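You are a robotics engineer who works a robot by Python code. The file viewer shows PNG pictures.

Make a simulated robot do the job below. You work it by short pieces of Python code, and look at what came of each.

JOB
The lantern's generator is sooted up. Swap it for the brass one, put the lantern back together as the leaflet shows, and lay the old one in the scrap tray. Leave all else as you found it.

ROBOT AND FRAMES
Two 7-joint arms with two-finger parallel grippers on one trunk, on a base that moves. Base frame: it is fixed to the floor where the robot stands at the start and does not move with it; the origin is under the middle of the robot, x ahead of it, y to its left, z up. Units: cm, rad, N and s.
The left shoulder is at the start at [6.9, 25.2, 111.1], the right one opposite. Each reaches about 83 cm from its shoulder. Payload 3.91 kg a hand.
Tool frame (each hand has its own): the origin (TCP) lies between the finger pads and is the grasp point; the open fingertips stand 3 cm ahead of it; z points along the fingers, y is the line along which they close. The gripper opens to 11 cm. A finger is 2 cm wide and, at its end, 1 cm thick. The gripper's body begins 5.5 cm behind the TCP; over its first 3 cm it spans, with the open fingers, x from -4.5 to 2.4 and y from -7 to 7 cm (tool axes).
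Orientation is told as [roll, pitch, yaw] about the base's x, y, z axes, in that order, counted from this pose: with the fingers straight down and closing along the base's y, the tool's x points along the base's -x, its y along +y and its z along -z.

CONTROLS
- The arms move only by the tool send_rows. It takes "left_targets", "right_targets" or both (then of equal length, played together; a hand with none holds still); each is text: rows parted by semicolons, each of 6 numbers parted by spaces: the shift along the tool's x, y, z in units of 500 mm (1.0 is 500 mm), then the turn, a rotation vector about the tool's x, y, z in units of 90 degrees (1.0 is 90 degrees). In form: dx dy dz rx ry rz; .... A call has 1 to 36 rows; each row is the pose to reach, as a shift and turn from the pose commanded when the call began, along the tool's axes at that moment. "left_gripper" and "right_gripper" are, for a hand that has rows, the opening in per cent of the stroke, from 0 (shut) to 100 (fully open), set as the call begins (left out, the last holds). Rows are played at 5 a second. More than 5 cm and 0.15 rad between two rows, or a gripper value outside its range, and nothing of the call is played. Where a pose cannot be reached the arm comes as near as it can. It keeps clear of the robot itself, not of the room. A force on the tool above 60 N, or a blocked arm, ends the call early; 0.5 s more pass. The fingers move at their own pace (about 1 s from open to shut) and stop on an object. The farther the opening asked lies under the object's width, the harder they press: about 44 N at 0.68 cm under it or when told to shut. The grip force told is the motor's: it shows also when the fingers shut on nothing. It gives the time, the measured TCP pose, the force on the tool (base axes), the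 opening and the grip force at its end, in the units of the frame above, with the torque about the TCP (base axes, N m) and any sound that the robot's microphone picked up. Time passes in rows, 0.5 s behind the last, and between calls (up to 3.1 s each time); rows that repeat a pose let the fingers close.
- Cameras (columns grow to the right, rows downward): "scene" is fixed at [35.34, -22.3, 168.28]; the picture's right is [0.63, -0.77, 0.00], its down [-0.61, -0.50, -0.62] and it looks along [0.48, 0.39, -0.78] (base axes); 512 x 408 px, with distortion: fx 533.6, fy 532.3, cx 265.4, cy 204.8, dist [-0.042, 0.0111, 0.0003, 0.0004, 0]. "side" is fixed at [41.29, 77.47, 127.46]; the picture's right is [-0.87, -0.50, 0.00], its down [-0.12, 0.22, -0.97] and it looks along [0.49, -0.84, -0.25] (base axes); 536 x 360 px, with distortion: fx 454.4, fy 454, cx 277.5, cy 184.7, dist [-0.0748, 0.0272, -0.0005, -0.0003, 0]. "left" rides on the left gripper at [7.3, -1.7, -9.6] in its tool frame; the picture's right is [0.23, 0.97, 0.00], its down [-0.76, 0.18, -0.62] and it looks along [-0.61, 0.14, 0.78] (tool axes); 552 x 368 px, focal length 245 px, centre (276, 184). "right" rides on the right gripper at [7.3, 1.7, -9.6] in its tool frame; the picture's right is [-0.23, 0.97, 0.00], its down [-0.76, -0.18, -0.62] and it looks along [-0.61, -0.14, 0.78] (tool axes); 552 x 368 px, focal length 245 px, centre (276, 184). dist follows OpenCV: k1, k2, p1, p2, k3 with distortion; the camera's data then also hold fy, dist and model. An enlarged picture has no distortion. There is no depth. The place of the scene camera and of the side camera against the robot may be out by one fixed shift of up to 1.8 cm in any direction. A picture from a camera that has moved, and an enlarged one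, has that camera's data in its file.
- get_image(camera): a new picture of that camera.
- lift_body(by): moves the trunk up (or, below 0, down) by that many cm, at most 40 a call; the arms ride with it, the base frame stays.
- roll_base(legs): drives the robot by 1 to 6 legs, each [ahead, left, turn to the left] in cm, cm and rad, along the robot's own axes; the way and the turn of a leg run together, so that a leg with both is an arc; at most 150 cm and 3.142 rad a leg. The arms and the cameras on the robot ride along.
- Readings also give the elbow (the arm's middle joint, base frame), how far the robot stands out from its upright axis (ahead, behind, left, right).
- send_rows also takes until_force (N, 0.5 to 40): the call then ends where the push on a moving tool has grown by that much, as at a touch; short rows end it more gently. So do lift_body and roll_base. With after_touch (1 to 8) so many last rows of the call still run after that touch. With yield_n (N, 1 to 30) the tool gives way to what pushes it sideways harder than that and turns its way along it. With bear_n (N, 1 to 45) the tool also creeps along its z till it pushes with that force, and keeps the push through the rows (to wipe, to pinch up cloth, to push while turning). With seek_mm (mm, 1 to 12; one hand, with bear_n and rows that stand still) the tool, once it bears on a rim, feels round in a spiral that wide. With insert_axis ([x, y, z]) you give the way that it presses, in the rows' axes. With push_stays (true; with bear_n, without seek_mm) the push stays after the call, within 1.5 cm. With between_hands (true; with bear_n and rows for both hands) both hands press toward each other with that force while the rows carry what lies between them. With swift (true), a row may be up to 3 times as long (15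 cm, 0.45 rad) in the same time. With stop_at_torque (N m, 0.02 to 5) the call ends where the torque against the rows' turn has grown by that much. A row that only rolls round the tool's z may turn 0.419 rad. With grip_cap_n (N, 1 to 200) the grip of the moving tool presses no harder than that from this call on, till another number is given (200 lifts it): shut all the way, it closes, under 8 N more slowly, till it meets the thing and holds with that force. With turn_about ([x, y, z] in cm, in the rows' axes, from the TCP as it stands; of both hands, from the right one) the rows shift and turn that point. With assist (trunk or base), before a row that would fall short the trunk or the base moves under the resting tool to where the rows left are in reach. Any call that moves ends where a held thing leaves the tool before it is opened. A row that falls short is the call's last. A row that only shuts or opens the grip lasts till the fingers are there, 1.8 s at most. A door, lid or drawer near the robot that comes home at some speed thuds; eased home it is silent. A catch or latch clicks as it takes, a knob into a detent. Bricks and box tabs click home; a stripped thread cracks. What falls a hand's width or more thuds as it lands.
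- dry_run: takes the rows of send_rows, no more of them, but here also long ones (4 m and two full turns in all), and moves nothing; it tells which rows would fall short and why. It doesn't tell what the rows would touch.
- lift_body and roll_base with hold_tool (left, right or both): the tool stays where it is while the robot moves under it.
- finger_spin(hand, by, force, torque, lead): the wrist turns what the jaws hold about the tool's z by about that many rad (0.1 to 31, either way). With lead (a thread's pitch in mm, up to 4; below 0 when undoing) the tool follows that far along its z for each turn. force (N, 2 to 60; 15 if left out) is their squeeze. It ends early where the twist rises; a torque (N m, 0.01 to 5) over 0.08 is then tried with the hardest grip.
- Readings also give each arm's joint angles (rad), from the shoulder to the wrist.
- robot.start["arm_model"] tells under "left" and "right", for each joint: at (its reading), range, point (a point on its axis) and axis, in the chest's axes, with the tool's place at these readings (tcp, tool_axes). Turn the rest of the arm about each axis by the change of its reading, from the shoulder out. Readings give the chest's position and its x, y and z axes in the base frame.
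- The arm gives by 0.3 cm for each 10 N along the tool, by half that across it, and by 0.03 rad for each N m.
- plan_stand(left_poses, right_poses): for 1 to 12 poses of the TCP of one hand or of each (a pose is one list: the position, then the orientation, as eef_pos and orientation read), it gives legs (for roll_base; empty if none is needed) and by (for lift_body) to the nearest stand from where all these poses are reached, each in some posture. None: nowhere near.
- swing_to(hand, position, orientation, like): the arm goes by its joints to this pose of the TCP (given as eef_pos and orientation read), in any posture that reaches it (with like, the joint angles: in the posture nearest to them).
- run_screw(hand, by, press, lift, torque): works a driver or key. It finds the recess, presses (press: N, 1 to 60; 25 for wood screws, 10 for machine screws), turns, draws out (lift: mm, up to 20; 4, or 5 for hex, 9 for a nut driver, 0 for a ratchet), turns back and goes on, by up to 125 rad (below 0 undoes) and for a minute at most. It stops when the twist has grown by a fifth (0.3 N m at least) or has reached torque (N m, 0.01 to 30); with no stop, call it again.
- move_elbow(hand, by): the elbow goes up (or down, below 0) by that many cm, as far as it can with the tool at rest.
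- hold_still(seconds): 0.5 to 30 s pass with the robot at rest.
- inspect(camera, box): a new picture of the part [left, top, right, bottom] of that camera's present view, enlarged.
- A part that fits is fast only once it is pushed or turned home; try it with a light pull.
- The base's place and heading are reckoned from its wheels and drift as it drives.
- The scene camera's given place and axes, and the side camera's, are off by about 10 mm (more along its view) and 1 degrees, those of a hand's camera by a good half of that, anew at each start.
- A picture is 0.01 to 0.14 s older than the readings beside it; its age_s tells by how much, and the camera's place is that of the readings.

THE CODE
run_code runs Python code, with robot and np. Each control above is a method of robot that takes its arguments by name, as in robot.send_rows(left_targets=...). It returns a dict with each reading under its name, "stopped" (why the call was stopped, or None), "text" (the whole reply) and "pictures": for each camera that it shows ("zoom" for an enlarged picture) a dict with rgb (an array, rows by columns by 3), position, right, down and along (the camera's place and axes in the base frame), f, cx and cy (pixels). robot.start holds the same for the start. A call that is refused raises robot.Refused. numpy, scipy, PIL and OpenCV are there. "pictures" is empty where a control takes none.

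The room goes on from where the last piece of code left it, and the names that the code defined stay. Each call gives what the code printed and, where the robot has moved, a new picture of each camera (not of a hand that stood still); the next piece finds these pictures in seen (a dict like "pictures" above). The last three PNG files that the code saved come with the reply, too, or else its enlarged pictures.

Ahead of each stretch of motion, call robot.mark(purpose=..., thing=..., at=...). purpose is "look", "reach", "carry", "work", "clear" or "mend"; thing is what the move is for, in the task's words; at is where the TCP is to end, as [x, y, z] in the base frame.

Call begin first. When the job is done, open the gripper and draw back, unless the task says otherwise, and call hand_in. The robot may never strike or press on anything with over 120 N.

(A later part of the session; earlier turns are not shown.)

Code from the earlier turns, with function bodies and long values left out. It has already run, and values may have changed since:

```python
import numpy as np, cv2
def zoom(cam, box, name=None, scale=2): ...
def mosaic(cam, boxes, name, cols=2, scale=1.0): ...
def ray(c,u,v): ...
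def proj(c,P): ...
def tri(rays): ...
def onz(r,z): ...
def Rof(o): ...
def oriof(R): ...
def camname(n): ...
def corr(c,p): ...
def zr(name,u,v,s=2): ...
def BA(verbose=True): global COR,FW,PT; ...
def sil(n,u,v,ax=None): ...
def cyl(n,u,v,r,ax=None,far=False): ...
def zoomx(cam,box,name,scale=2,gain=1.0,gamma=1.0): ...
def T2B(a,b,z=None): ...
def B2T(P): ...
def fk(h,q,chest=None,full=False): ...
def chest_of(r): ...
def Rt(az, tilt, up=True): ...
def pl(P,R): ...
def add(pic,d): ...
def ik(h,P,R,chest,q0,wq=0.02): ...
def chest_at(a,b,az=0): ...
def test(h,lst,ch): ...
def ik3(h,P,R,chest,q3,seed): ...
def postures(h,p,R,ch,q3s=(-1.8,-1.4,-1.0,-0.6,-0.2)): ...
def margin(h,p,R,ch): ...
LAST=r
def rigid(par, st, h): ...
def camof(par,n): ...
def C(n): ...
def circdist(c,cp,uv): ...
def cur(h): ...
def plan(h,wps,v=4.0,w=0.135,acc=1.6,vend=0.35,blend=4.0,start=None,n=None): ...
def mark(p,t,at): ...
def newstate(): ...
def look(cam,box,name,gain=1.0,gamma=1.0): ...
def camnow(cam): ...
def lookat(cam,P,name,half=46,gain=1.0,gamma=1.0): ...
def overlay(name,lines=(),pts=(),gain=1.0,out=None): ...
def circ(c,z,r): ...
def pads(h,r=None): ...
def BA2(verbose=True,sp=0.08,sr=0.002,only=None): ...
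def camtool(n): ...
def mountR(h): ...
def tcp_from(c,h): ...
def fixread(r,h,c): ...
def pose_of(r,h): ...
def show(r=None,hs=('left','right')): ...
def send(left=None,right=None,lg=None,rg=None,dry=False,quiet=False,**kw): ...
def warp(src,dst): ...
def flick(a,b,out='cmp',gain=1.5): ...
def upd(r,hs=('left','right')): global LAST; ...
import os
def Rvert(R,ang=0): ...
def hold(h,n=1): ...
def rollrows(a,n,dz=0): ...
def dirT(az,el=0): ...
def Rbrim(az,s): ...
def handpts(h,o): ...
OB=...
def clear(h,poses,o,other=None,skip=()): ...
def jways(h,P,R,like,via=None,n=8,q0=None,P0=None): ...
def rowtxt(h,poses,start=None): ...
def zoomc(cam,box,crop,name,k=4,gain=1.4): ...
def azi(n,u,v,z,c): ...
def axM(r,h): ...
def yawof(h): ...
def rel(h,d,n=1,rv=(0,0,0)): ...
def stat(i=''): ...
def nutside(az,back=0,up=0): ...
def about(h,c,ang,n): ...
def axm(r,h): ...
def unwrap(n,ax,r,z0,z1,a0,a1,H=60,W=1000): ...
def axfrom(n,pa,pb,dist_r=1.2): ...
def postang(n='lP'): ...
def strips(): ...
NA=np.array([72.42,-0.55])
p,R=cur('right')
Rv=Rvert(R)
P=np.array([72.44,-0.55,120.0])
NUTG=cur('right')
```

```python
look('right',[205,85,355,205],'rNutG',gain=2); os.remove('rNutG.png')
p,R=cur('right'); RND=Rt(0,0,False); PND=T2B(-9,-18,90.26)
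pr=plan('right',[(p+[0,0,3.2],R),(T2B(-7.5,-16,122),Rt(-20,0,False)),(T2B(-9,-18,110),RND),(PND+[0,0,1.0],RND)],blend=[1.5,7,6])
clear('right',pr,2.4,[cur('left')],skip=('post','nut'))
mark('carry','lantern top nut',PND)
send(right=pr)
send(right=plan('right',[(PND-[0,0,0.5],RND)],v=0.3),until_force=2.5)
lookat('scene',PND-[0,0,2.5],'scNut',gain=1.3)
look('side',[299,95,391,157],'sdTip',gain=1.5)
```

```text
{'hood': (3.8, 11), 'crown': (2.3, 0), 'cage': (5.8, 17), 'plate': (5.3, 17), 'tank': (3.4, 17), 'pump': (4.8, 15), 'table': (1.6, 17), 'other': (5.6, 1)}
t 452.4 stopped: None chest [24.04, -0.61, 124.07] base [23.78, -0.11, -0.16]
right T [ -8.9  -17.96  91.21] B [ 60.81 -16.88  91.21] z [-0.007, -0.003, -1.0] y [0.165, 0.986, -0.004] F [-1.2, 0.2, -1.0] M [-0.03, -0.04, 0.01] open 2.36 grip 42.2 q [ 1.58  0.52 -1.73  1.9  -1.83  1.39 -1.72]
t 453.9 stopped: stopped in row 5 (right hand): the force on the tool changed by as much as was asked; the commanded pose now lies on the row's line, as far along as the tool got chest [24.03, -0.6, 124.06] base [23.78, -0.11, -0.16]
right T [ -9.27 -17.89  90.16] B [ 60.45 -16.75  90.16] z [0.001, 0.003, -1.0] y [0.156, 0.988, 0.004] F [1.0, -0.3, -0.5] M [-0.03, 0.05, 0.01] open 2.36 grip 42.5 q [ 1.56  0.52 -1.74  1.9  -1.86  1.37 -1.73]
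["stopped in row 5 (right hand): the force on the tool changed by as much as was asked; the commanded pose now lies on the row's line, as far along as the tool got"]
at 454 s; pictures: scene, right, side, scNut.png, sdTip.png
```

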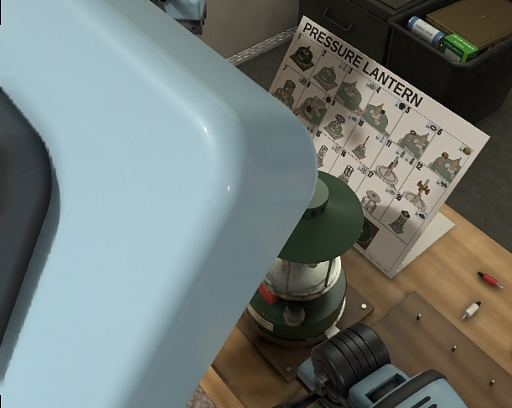

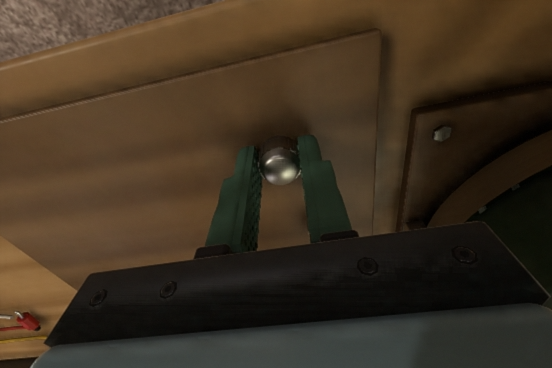

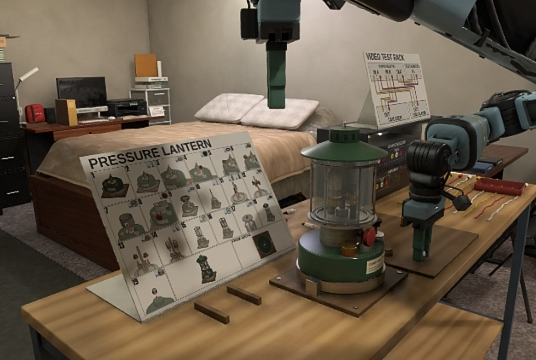

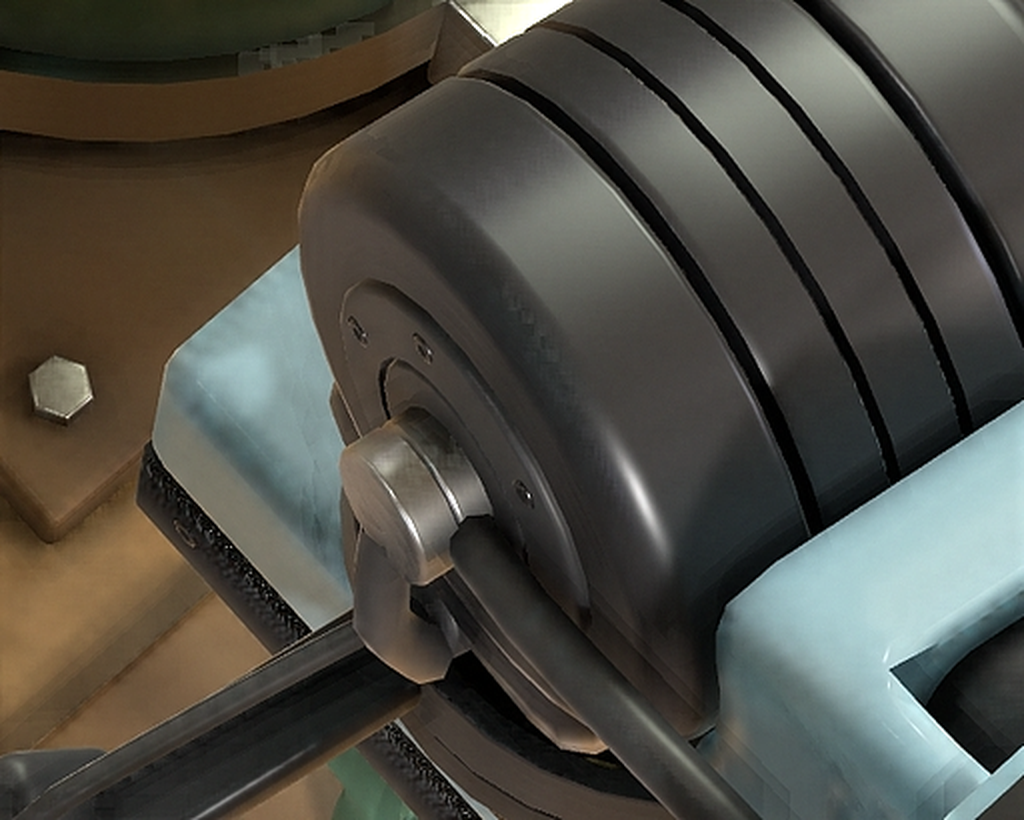

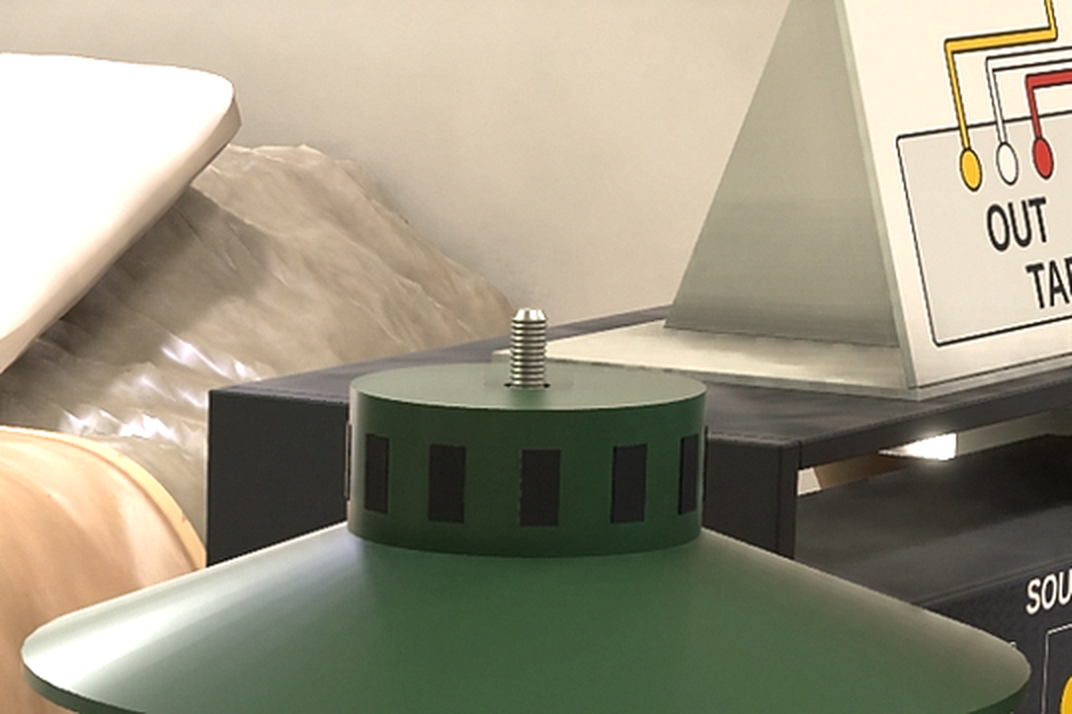

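```python
import inspect as _i
print(OB)
show()
P_NUT,R_NUT=cur('right'); print(P_NUT,R_NUT)
look('right',[176,60,376,240],'rNutDown')
robot.get_image(camera='side')
look('side',[0,0,536,360],'sideAll')
look('scene',[0,0,512,408],'sceneAll')
```

```text
{'hood': (0, 0, 8, 111.6, 113.0), 'crown': (0, 0, 2.8, 113, 116.3), 'cage': (0, 0, 6.1, 99.5, 110.5), 'globe': (0, 0, 5.5, 99.5, 111.4), 'plate': (0, 0, 6.6, 99.1, 99.6), 'tank': (0, 0, 8.6, 86, 96), 'knob': (-6, 0, 2, 95, 99), 'pump': (-3.8, -4.9, 1.3, 95, 99.3), 'post': (0, 0, 0.6, 99, 117.4), 'nut': (0, 0, 1.3, 116.3, 118.5)}
t 453.9 stopped: stopped in row 5 (right hand): the force on the tool changed by as much as was asked; the commanded pose now lies on the row's line, as far along as the tool got chest [24.03, -0.6, 124.06] base [23.78, -0.11, -0.16]
left T [ -4.05  24.11 124.79] B [ 72.31  23.88 124.79] z [0.006, -0.002, -1.0] y [-0.588, 0.809, -0.005] F [0.6, 0.2, 0.1] M [0.0, 0.0, 0.0] open 1.19 grip 0.0 q [ 2.43  0.94 -1.82  1.7  -1.18  1.79 -1.59]
right T [ -9.27 -17.89  90.16] B [ 60.45 -16.75  90.16] z [0.001, 0.003, -1.0] y [0.156, 0.988, 0.004] F [1.0, -0.3, -0.5] M [-0.03, 0.05, 0.01] open 2.36 grip 42.5 q [ 1.56  0.52 -1.74  1.9  -1.86  1.37 -1.73]
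["stopped in row 5 (right hand): the force on the tool changed by as much as was asked; the commanded pose now lies on the row's line, as far along as the tool got"]
[ 60.45 -16.75  90.16] [[-0.99  0.16  0.  ]
 [ 0.16  0.99  0.  ]
 [-0.    0.   -1.  ]]
at 454 s; pictures: rNutDown.png, sideAll.png, sceneAll.png
```

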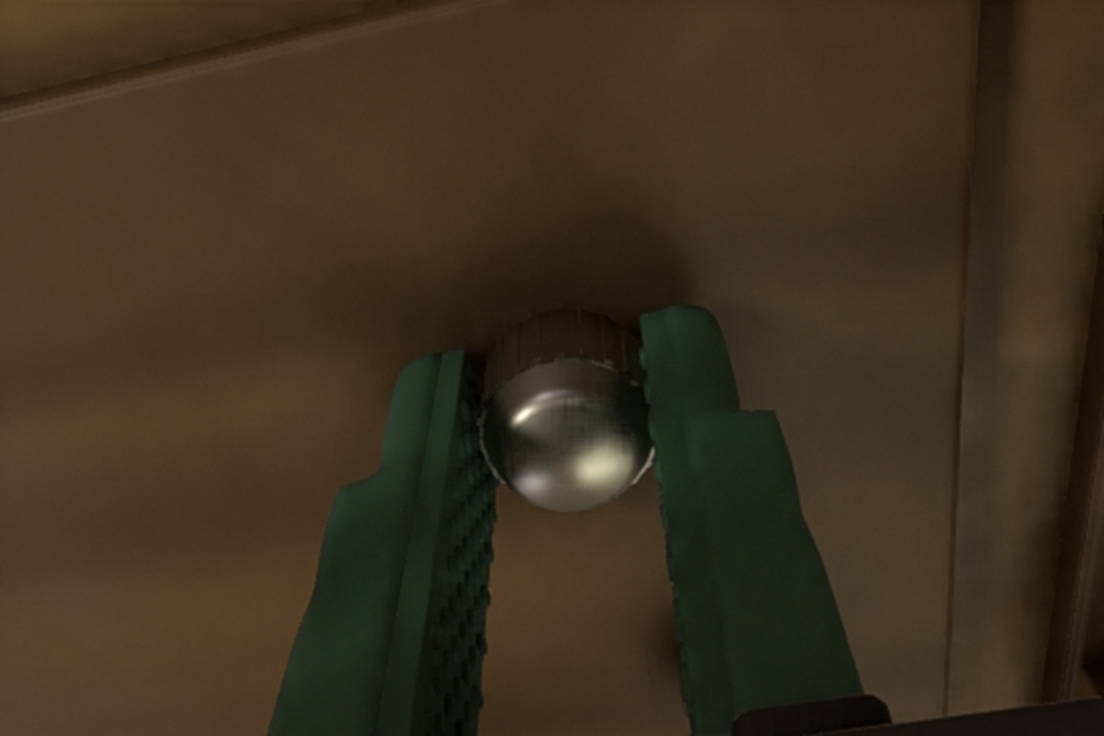

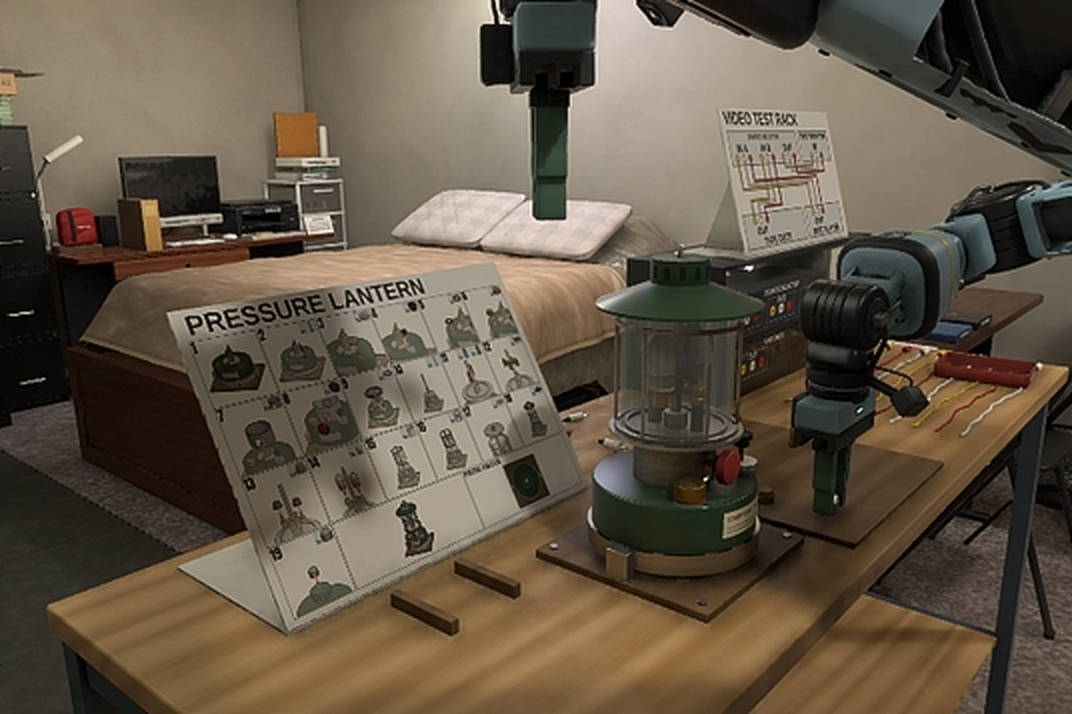

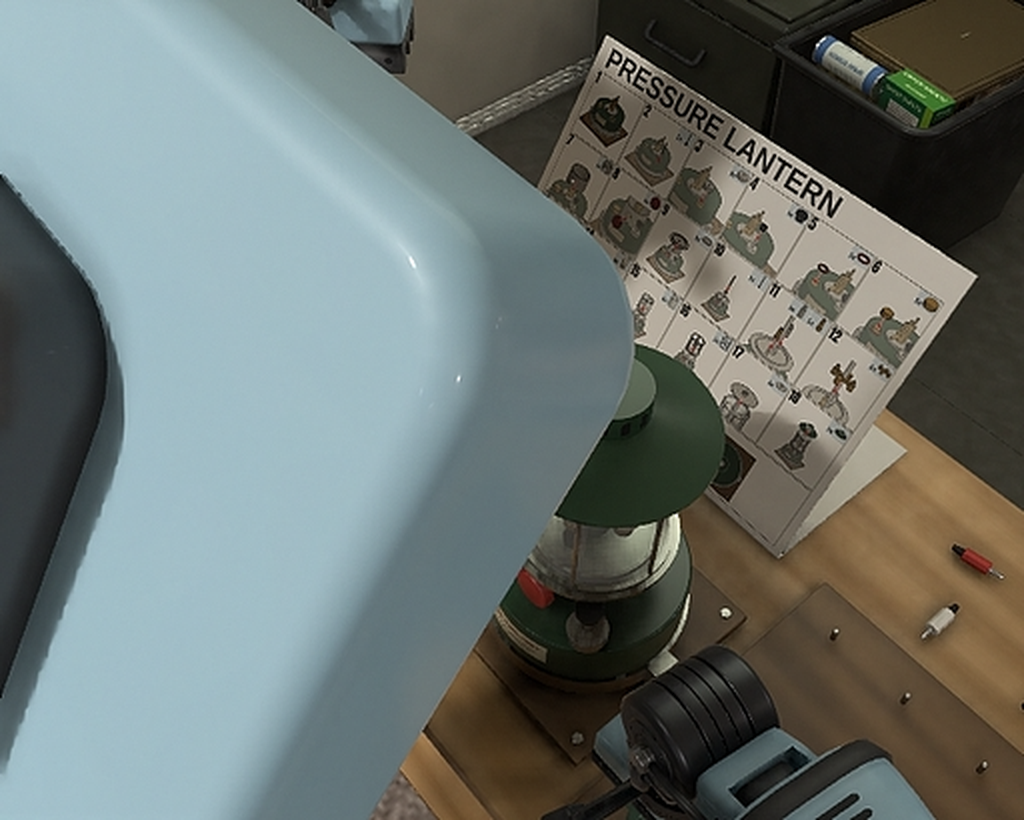

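```python
OB.pop('nut',None); OB['nutb']=(-9.27,-17.89,1.3,86.6,88.8)
ch=chest_of(LAST)
for az,tilt in [(60,90),(60,80),(60,75)]:
    R=Rt(az,tilt)
    for z in (108.7,128.5):
        p=np.array([0,0,z])+np.array([-np.cos(np.radians(az)),-np.sin(np.radians(az)),0])*7.6
        print(az,tilt,z,p); print(postures('right',p,R,ch))
for z in (117.5,125.5,133):
    print(z,postures('left',np.array([0,0,z]),Rt(45,0,False),ch))
```

```text
60 90 108.7 [ -3.8   -6.58 108.7 ]
    [ 1.57  0.7  -1.8   2.1  -0.83 -0.47 -1.04] True [2.31 0.47 2.1 ] True e0.00 [-19. -52. 117.]
    [ 1.22  0.71 -1.4   2.1  -0.38 -0.3  -1.67] True [2.76 0.3  1.47] True e0.00 [-23. -52. 109.]
    [ 0.88  0.6  -1.    2.1   0.49 -0.32 -2.75] True [-2.65  0.32  0.4 ] True e0.00 [-27. -50. 102.]
    [ 0.57  0.33 -0.6   2.1  -2.21  0.6  -0.32] True [ 0.94 -0.6   2.82] True e0.00 [-33. -42.  94.]
    [ 0.35 -0.19 -0.2   2.1  -2.2   1.11 -0.79] True [ 0.94 -1.11  2.35] True e0.00 [-39. -26.  92.]
None
60 90 128.5 [ -3.8   -6.58 128.5 ]
    [ 2.15  0.72 -1.8   2.2  -0.13 -0.41 -1.2 ] True [3.02 0.41 1.95] False e0.00 [-20. -53. 132.]
    [ 1.79  0.73 -1.4   2.2   0.39 -0.45 -1.89] True [-2.75  0.45  1.25] True e0.00 [-19. -53. 124.]
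    [ 1.44  0.62 -1.    2.2   0.72 -0.62 -2.43] True [-2.43  0.62  0.72] True e0.00 [-19. -50. 115.]
    [ 1.11  0.33 -0.6   2.2   0.85 -0.93 -2.87] True [-2.29  0.93  0.27] True e0.00 [-20. -42. 105.]
    [ 0.87 -0.25 -0.2   2.2  -2.39  1.43 -0.23] True [ 0.75 -1.43  2.91] True e0.00 [-24. -24. 100.]
None
60 80 108.7 [ -3.8   -6.58 108.7 ]
    [ 1.66  0.7  -1.8   2.13 -0.31 -0.42 -1.45] True [2.84 0.42 1.69] True e0.00 [-19. -52. 119.]
    [ 1.31  0.71 -1.4   2.13  0.23 -0.41 -2.18] True [-2.91  0.41  0.96] False e0.00 [-22. -52. 111.]
    [ 0.96  0.6  -1.    2.13  0.64 -0.55 -2.81] True [-2.5   0.55  0.34] True e0.00 [-25. -50. 103.]
    [ 0.64  0.32 -0.6   2.13  0.83 -0.84  2.98] True [-2.31  0.84 -0.16] True e0.00 [-31. -42.  95.]
    [ 0.42 -0.22 -0.2   2.13  0.77 -1.3   2.48] True [-2.37  1.3  -0.66] True e0.00 [-37. -25.  92.]
None
60 80 128.5 [ -3.8   -6.58 128.5 ]
    [ 2.25  0.71 -1.8   2.17  0.48 -0.35 -1.67] True [-2.66  0.35  1.47] True e0.00 [-21. -52. 135.]
    [ 1.89  0.72 -1.4   2.17  0.84 -0.53 -2.21] True [-2.3   0.53  0.93] True e0.00 [-19. -53. 127.]
    [ 1.54  0.61 -1.    2.17  0.95 -0.78 -2.54] True [-2.19  0.78  0.61] True e0.00 [-18. -50. 118.]
    [ 1.22  0.32 -0.6   2.17  0.94 -1.14 -2.85] True [-2.21  1.14  0.3 ] True e0.00 [-18. -42. 108.]
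    [ 0.98 -0.24 -0.2   2.17  0.72 -1.63  2.99] True [-2.43  1.63 -0.15] True e0.00 [-22. -24. 102.]
None
60 75 108.7 [ -3.8   -6.58 108.7 ]
    [ 1.71  0.69 -1.8   2.14 -0.03 -0.42 -1.66] True [3.11 0.42 1.48] False e0.00 [-19. -52. 120.]
    [ 1.35  0.7  -1.4   2.14  0.43 -0.48 -2.32] True [-2.71  0.48  0.82] True e0.00 [-21. -52. 112.]
    [ 1.    0.59 -1.    2.14  0.7  -0.66 -2.82] True [-2.44  0.66  0.32] True e0.00 [-24. -49. 104.]
    [ 0.68  0.31 -0.6   2.14  0.8  -0.96  3.03] False [-2.34  0.96 -0.11] True e0.00 [-30. -41.  96.]
    [ 0.45 -0.25 -0.2   2.14  0.69 -1.41  2.52] True [-2.45  1.41 -0.62] True e0.00 [-36. -24.  93.]
None
60 75 128.5 [ -3.8   -6.58 128.5 ]
    [ 2.29  0.69 -1.8   2.14  0.8  -0.36 -1.94] True [-2.34  0.36  1.2 ] True e0.00 [-21. -52. 136.]
    [ 1.94  0.7  -1.4   2.14  1.02 -0.59 -2.33] True [-2.12  0.59  0.81] True e0.00 [-19. -52. 128.]
    [ 1.59  0.59 -1.    2.14  1.05 -0.87 -2.58] True [-2.09  0.87  0.56] True e0.00 [-17. -50. 119.]
    [ 1.27  0.31 -0.6   2.14  0.98 -1.24 -2.84] True [-2.16  1.24  0.3 ] True e0.00 [-17. -42. 109.]
    [ 1.04 -0.25 -0.2   2.14  0.71 -1.73  3.02] False [-2.44  1.73 -0.12] True e0.00 [-21. -24. 104.]
None
    [ 2.23  0.36 -1.8   1.51  1.98 -1.53  1.89] True [-1.16  1.53 -1.25] True e0.00 [-16.  26. 137.]
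    [ 1.95  0.36 -1.4   1.51  1.71 -1.8   1.97] True [-1.44  1.8  -1.18] True e0.00 [-14.  26. 129.]
    [ 1.68  0.26 -1.    1.51  1.41 -2.1   1.96] False [-1.73  2.1  -1.18] False e0.00 [-13.  24. 121.]
    [ 1.45  0.04 -0.6   1.51  0.96 -2.42  1.79] False [-2.18  2.42 -1.35] False e0.00 [-14.  17. 115.]
    [ 1.31 -0.29 -0.2   1.51  0.09 -2.62  1.21] False [-3.05  2.62 -1.93] False e0.00 [-16.   7. 111.]
117.5 None
    [ 2.37  0.31 -1.8   1.38  2.11 -1.64  1.81] True [-1.03  1.64 -1.33] True e0.00 [-18.  25. 141.]
    [ 2.12  0.32 -1.4   1.38  1.83 -1.89  1.91] True [-1.31  1.89 -1.23] True e0.00 [-15.  25. 134.]
    [ 1.87  0.22 -1.    1.38  1.52 -2.16  1.95] False [-1.62  2.16 -1.2 ] False e0.00 [-13.  22. 128.]
    [ 1.66  0.02 -0.6   1.38 -2.05  2.46 -1.3 ] False [ 1.1  -2.46  1.84] False e0.00 [-12.  16. 122.]
    [ 1.54 -0.27 -0.2   1.38  0.29 -2.68  1.35] False [-2.85  2.68 -1.79] False e0.00 [-14.   8. 118.]
125.5 None
    [ 2.48  0.24 -1.8   1.17  2.2  -1.78  1.71] True [-0.94  1.78 -1.43] True e0.00 [-20.  22. 144.]
    [ 2.26  0.24 -1.4   1.17  1.9  -1.99  1.83] True [-1.24  1.99 -1.31] True e0.00 [-16.  23. 139.]
    [ 2.05  0.16 -1.    1.17  1.58 -2.22  1.87] False [-1.56  2.22 -1.27] False e0.00 [-14.  20. 133.]
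    [ 1.87 -0.01 -0.6   1.17 -1.99  2.48 -1.34] False [ 1.15 -2.48  1.8 ] False e0.00 [-13.  15. 129.]
    [ 1.77 -0.24 -0.2   1.17  0.45 -2.68  1.44] False [-2.7   2.68 -1.7 ] False e0.00 [-14.   9. 126.]
133 None
at 454 s; pictures: none, as the robot has not moved
```

```python
Pr,Rr=cur('right')
RC=Rt(60,80)
Pw=T2B(-17*np.cos(np.radians(60)),-17*np.sin(np.radians(60)),110.2)
P1=Pr+[0,0,6]
w=jways('right',Pw,RC,[1.66,.7,-1.8,2.13,-.31,-.42,-1.45],via=[T2B(-9.5,-19,104)],n=8,P0=P1)
rp=hold('right',3)+plan('right',[(P1,None)]+w,v=4.2,w=0.125,blend=[2.5]+[3]*7)
RH=Rt(45,0,False)
A=np.array([72.45,-0.55])
lp=plan('left',[(np.r_[A,123.0],RH),(np.r_[A,117.6],RH)],v=3.0,blend=3)
print(len(rp),len(lp))
clear('right',rp,8.2,lp); clear('left',lp,7.7,rp)
r=send(left=lp,right=rp[:36],dry=True)
```

```text
q1 [ 1.68  1.02 -1.82  2.36 -0.34 -0.33 -1.47] err 0.00 0.000
27 12
{'hood': (5.3, 5), 'cage': (5.8, 0), 'plate': (5.3, 0), 'tank': (3.3, 0), 'pump': (4.8, 4), 'nutb': (2.9, 0), 'table': (0.4, 0)}
{'hood': (1.6, 11), 'crown': (1.2, 11), 'cage': (4.1, 11), 'globe': (3.2, 11), 'post': (3.0, 7)}
dry 27 every row is in reach
at 454 s; pictures: scene, side
```

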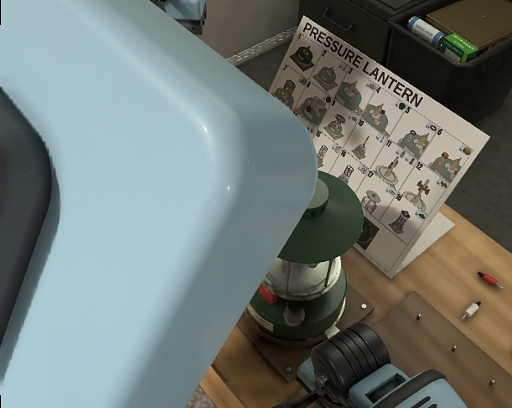

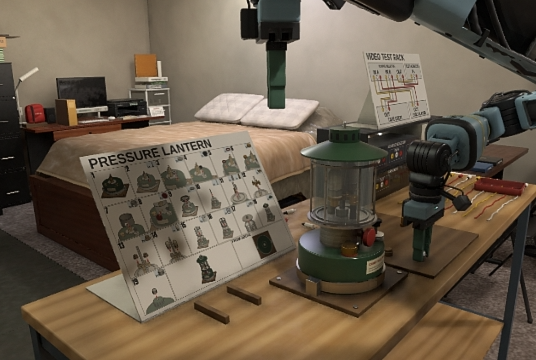

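```python
mark('clear','top nut',Pw)
send(right=rp,rg=75)
mark('reach','hood',np.r_[A,117.6])
lp=plan('left',[(np.r_[A,123.0],RH),(np.r_[A,117.6],RH)],v=3.0,blend=3)
send(left=lp,lg=70)
lookat('left',np.r_[A,116],'lHood0',half=90)
look('side',[299,91,391,153],'sdHood0',gain=1.3)
overlay('lHood0',pads('left')+[circ(A,116.27,2.8)],[np.r_[A,117.5]],gain=1.5)
```

```text
t 460.4 stopped: None chest [24.03, -0.6, 124.06] base [23.78, -0.11, -0.16]
right T [ -8.67 -14.79 110.13] B [ 61.54 -13.79 110.13] z [0.625, 0.761, -0.176] y [0.773, -0.634, 0.002] F [0.4, -0.5, 0.3] M [0.01, 0.03, -0.01] open 8.27 grip 0.0 q [ 1.89  0.97 -2.06  2.37 -0.6  -0.4  -1.14]
t 463.3 stopped: None chest [24.13, -0.74, 124.03] base [23.78, -0.11, -0.16]
left T [  0.07  -0.04 117.78] B [ 72.53  -0.62 117.78] z [0.004, 0.002, -1.0] y [-0.59, 0.807, -0.001] F [-0.3, -0.2, -0.2] M [0.01, 0.03, -0.03] open 7.75 grip 0.1 q [ 2.25  0.36 -1.81  1.52 -1.15  1.52 -1.25]
at 463 s; pictures: scene, right, left, side, sdHood0.png, lHood0.png
```

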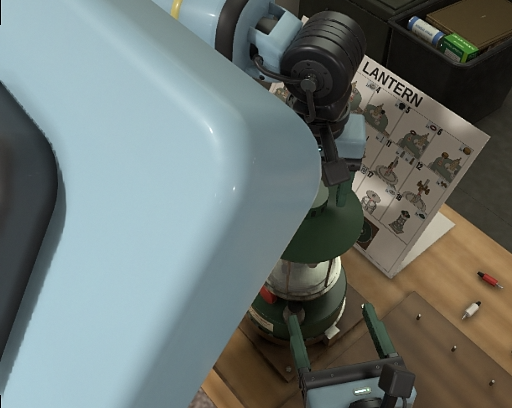

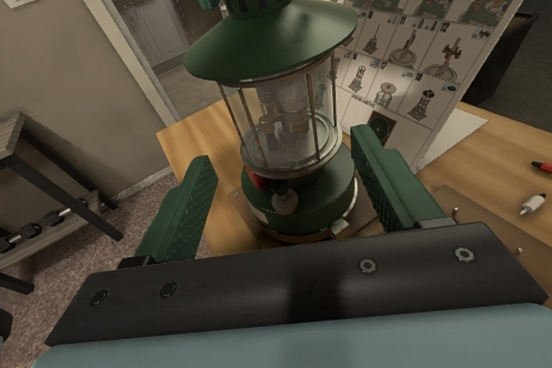

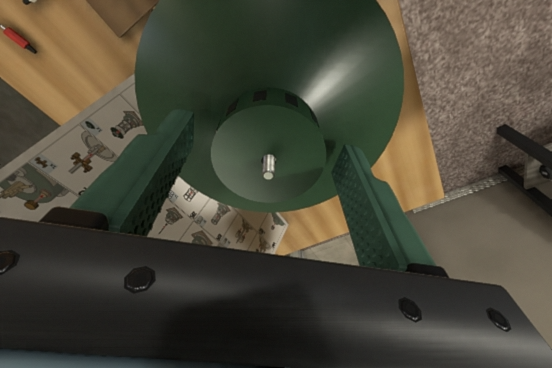

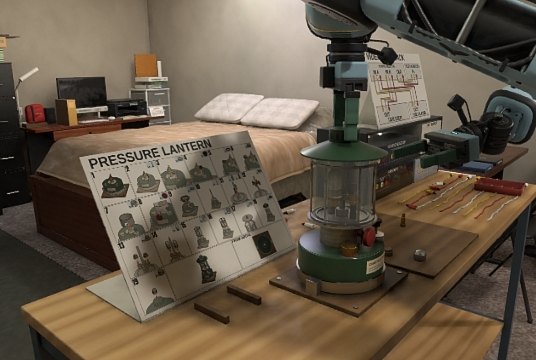

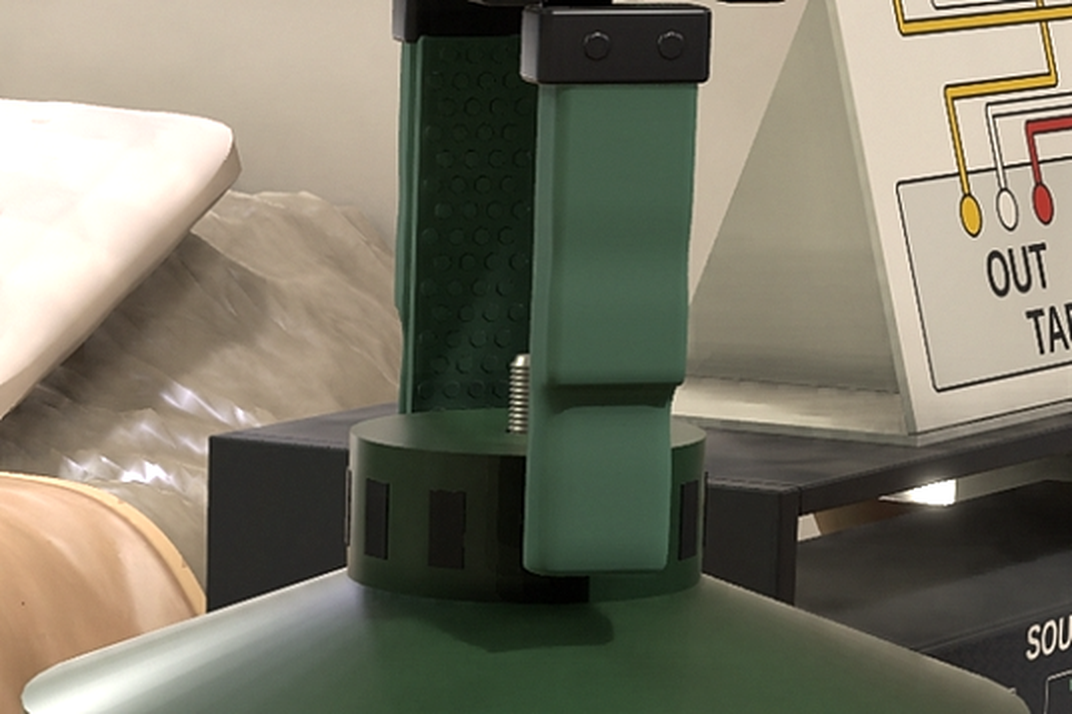

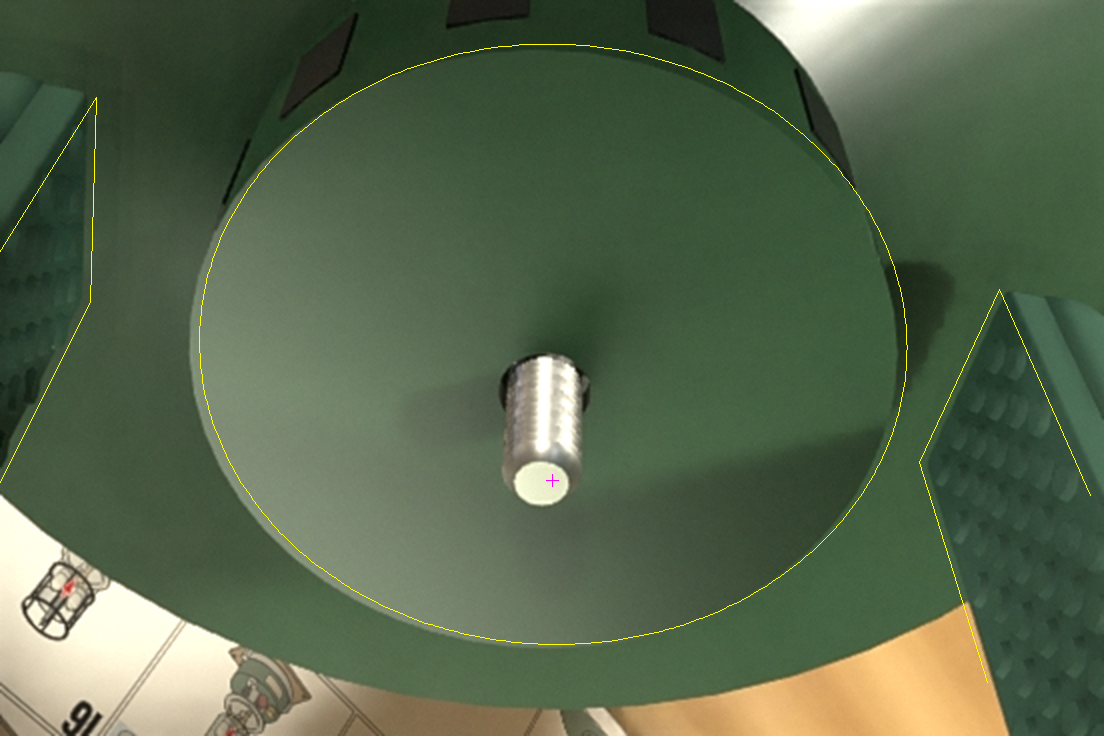

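```python
PICK={}
mark('reach','hood',cur('left')[0])
upd(robot.send_rows(left_targets='0 0 0 0 0 0',left_gripper=0,grip_cap_n=25)); show(hs=['left'])
PICK['hood']=cur('left')
lookat('left',np.r_[A,116],'lHood1',half=90)
look('side',[299,91,391,153],'sdHood1',gain=1.3)
F=np.array(LAST['left_force'] if 'left_force' in LAST else [0,0,0]); print([k for k in LAST.keys()])
```

```text
t 464.8 stopped: None chest [24.12, -0.73, 124.03] base [23.78, -0.11, -0.16]
left T [  0.06   0.06 117.72] B [ 72.53  -0.52 117.72] z [-0.002, -0.006, -1.0] y [-0.59, 0.807, -0.004] F [0.2, -0.7, 0.6] M [0.01, 0.02, 0.01] open 5.48 grip 21.9 q [ 2.25  0.36 -1.81  1.52 -1.15  1.52 -1.25]
['left_mean force: [-0.05, -0.18, -0.13]', 'right_mean force: [0.01, -0.13, -0.14]']
['stopped', 'text', 'time_s', 'left_eef_pos', 'left_orientation', 'left_contact_force', 'left_mean force', 'left_wrist_torque', 'left_opening', 'left_grasp_force', 'left_joint angles', 'left_elbow', 'right_eef_pos', 'right_orientation', 'right_contact_force', 'right_mean force', 'right_wrist_torque', 'right_opening', 'right_grasp_force', 'right_joint angles', 'right_elbow', "left joints allow a turn about the tool's z of", 'trunk travel left (down, up)', 'robot x, y, heading', 'stands out', 'chest position', 'chest axes', 'pictures', 'left_raw', 'left_R', 'right_raw', 'right_R']
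at 465 s; pictures: scene, left, side, lHood1.png, sdHood1.png
```

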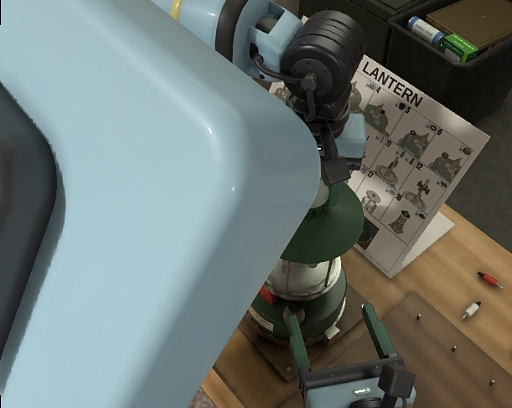

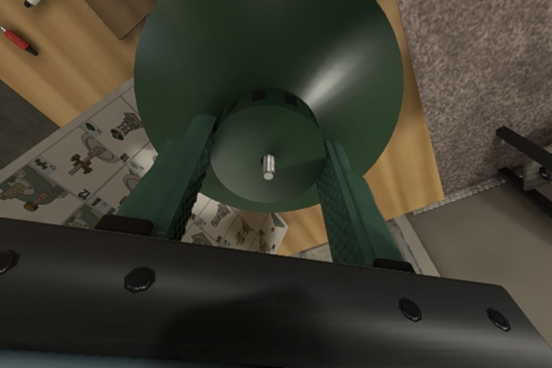

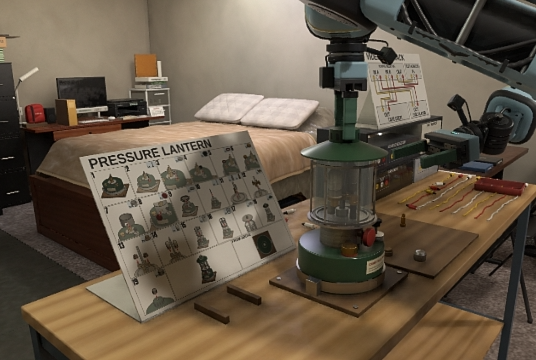

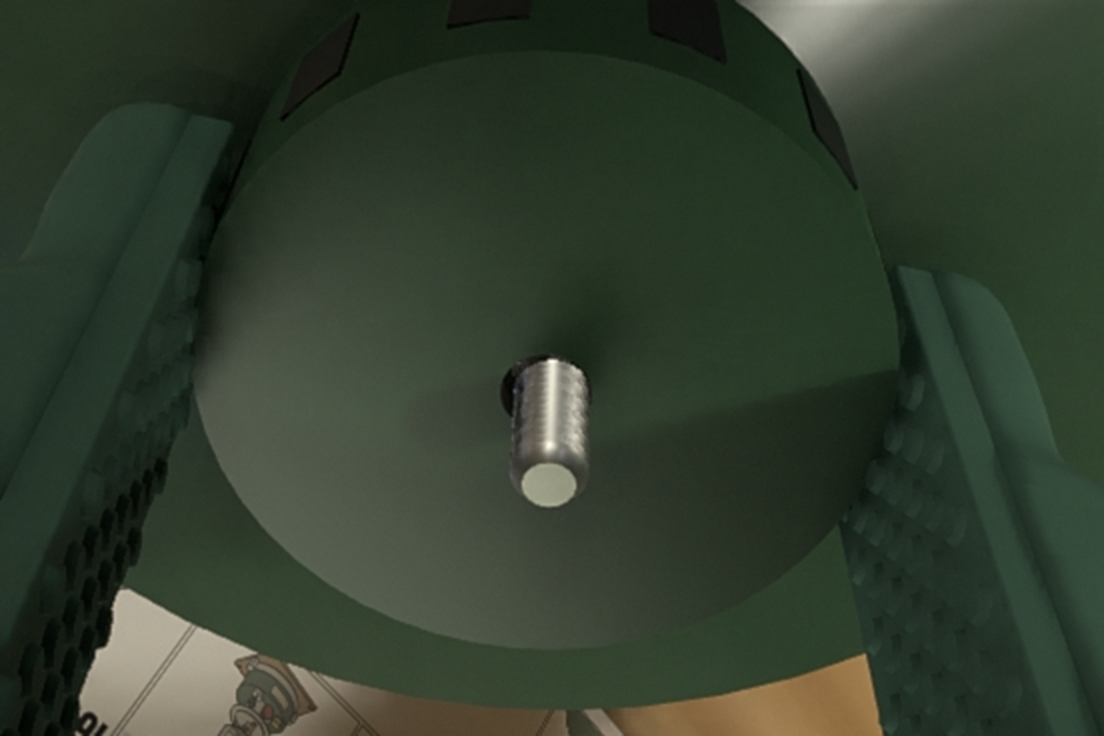

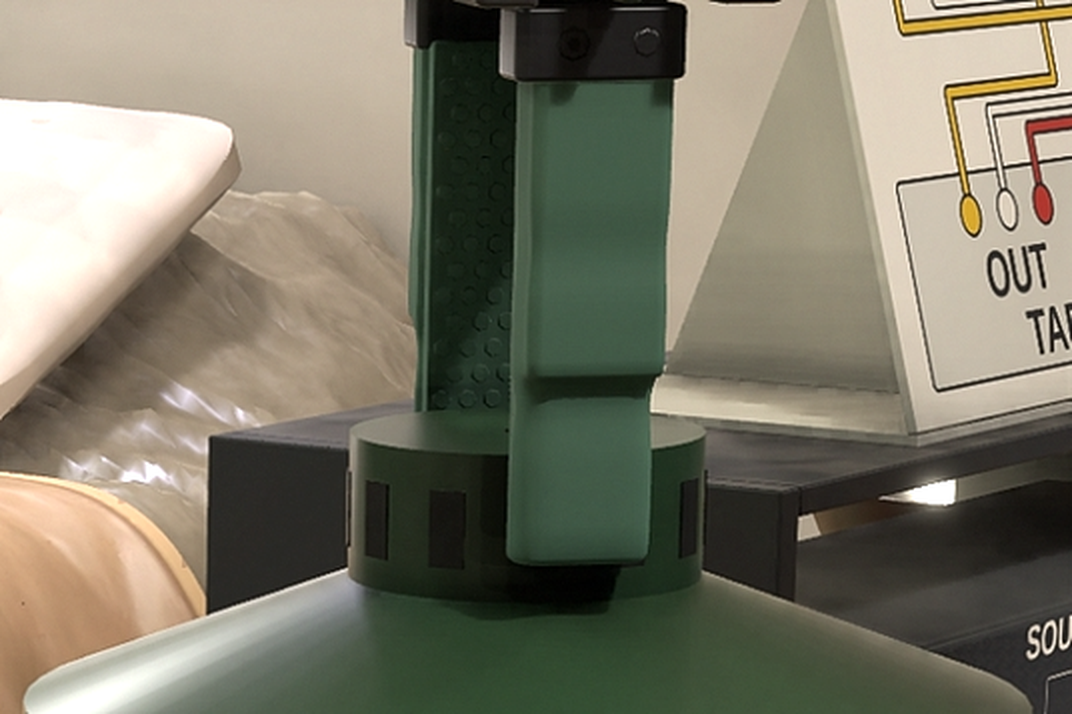

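```python
P,R=cur('left')
mark('carry','hood',P+[0,0,8])
send(left=plan('left',[(P+[0,0,8],None)],v=2.0,acc=0.8))
print(LAST['text'][:300])
look('side',[290,70,400,160],'sdHoodUp',gain=1.4)
lookat('right',np.r_[A,112],'rShield',half=110,gain=1.6)
```

```text
t 466.7 stopped: None chest [23.98, -0.67, 124.18] base [23.78, -0.11, -0.16]
left T [ -0.12  -0.   125.74] B [ 72.34  -0.55 125.74] z [0.002, 0.0, -1.0] y [-0.59, 0.808, -0.001] F [0.1, -0.2, -0.6] M [-0.01, 0.0, 0.02] open 5.48 grip 21.4 q [ 2.34  0.32 -1.75  1.38 -1.07  1.67 -1.31]
time_s: 466.7
left_eef_pos: [72.46, -0.52, 125.67]
left_orientation: [0.001, -0.002, 0.63]
left_contact_force: [0.1, -0.2, -0.6]
left_wrist_torque: [-0.01, 0.0, 0.02]
left_opening: 5.48
left_grasp_force: 21.4
left_joint angles: [2.34, 0.319, -1.751, 1.381, -1.068, 1.672, -1.309]
left_elbow: [59.16,
at 467 s; pictures: scene, left, side, sdHoodUp.png, rShield.png
```

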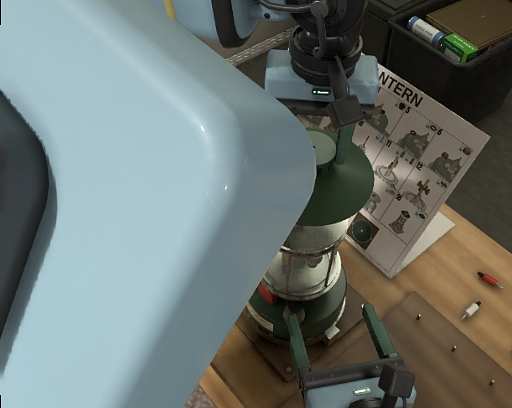

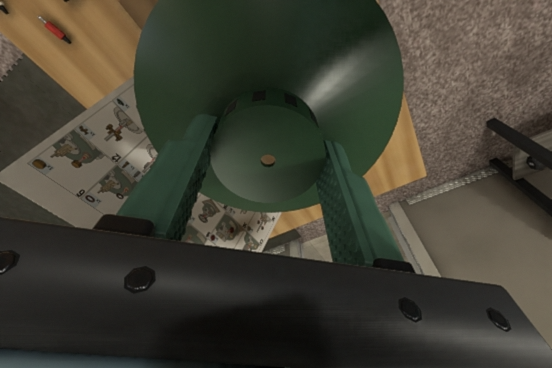

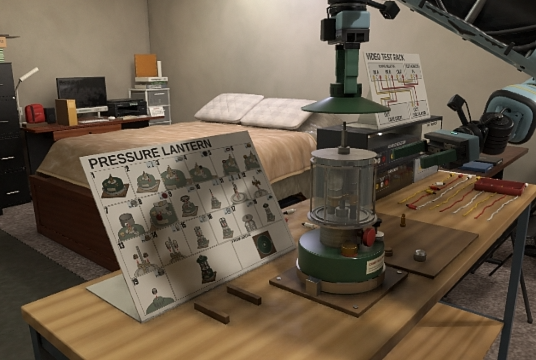

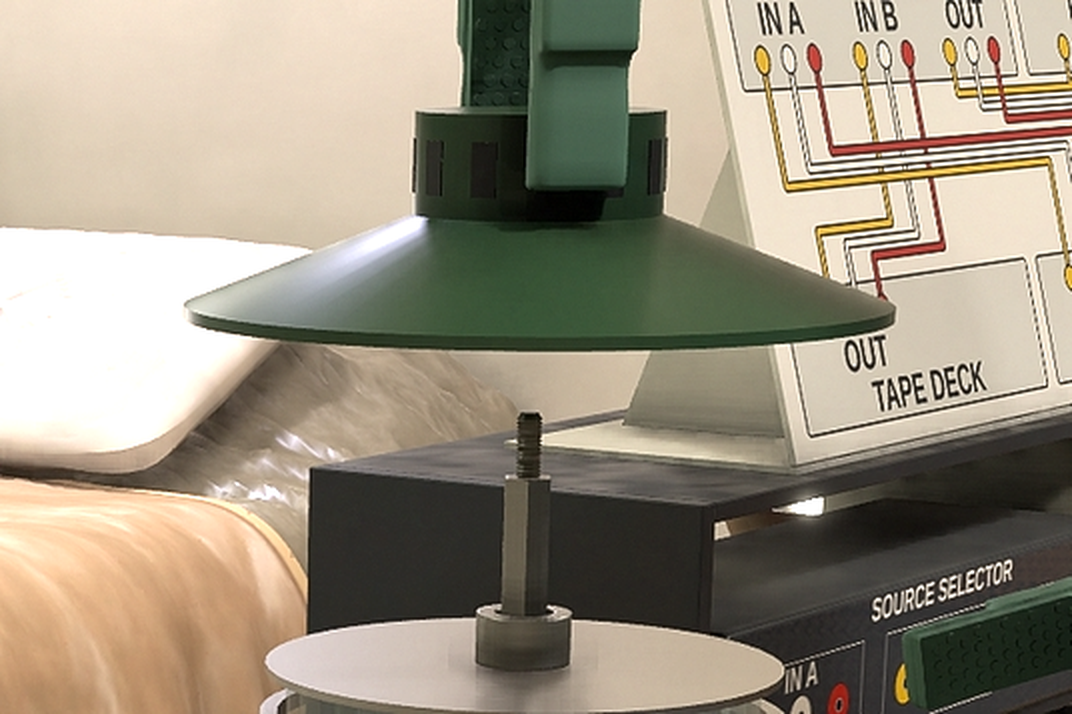

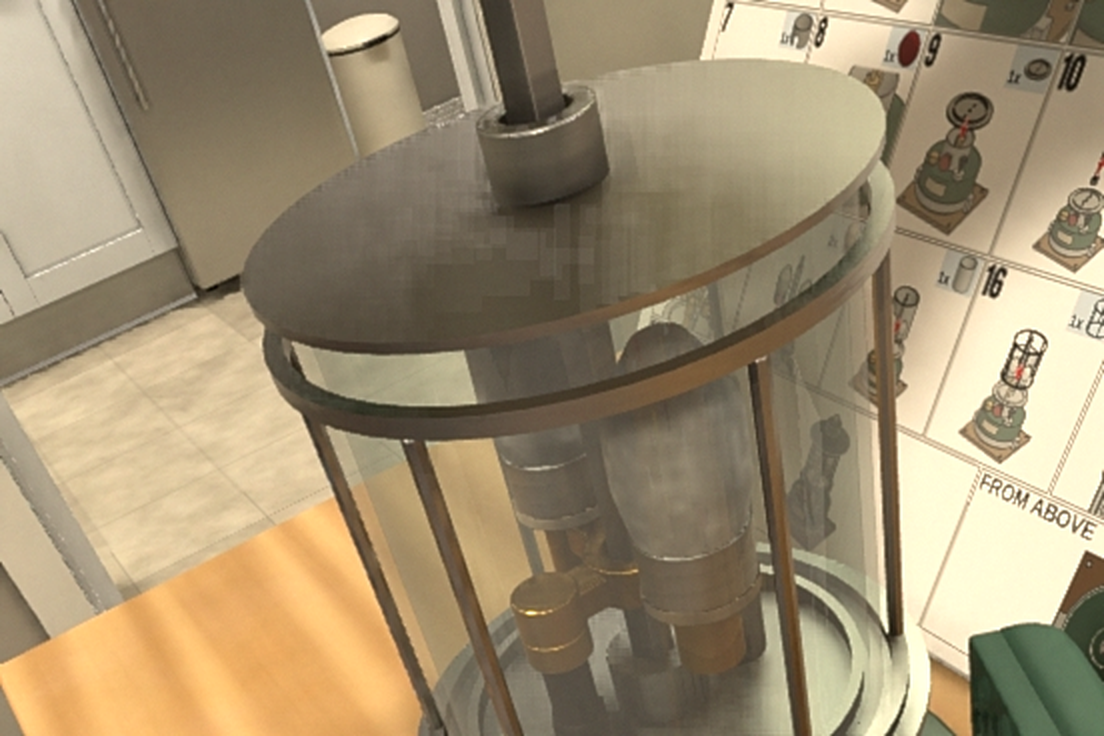

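```python
look('side',[100,200,400,360],'sdTable',gain=1.2)
c=lambda a,b:T2B(a,b,0)[:2]
overlay('sdTable',[circ(c(-7,19.8),86.2,8),circ(c(-9,37),86.2,5.8),circ(c(6,34.5),86.2,5.5),[T2B(-17,44.7,86.2),T2B(-17,0,86.2)],[T2B(-17,44.7,86.2),T2B(30,44.7,86.2)]],gain=1.2)
for u,v in [(476,612),(571,612),(476,658),(571,658),(265,663),(785,663),(504,480),(551,480),(529,412),(517,470),(541,470)]:
    print((u,v),sil('sdHoodUp',u,v,A))
```

```text
(476, 612) [ -1.13 112.82]
(571, 612) [  1.07 112.86]
(476, 658) [ -1.09 111.73]
(571, 658) [  1.1  111.78]
(265, 663) [ -6.02 111.57]
(785, 663) [  5.98 111.85]
(504, 480) [ -0.57 115.91]
(551, 480) [  0.5  115.93]
(529, 412) [ -0.05 117.49]
(517, 470) [ -0.28 116.15]
(541, 470) [  0.26 116.16]
at 467 s; pictures: sdTable.png
```

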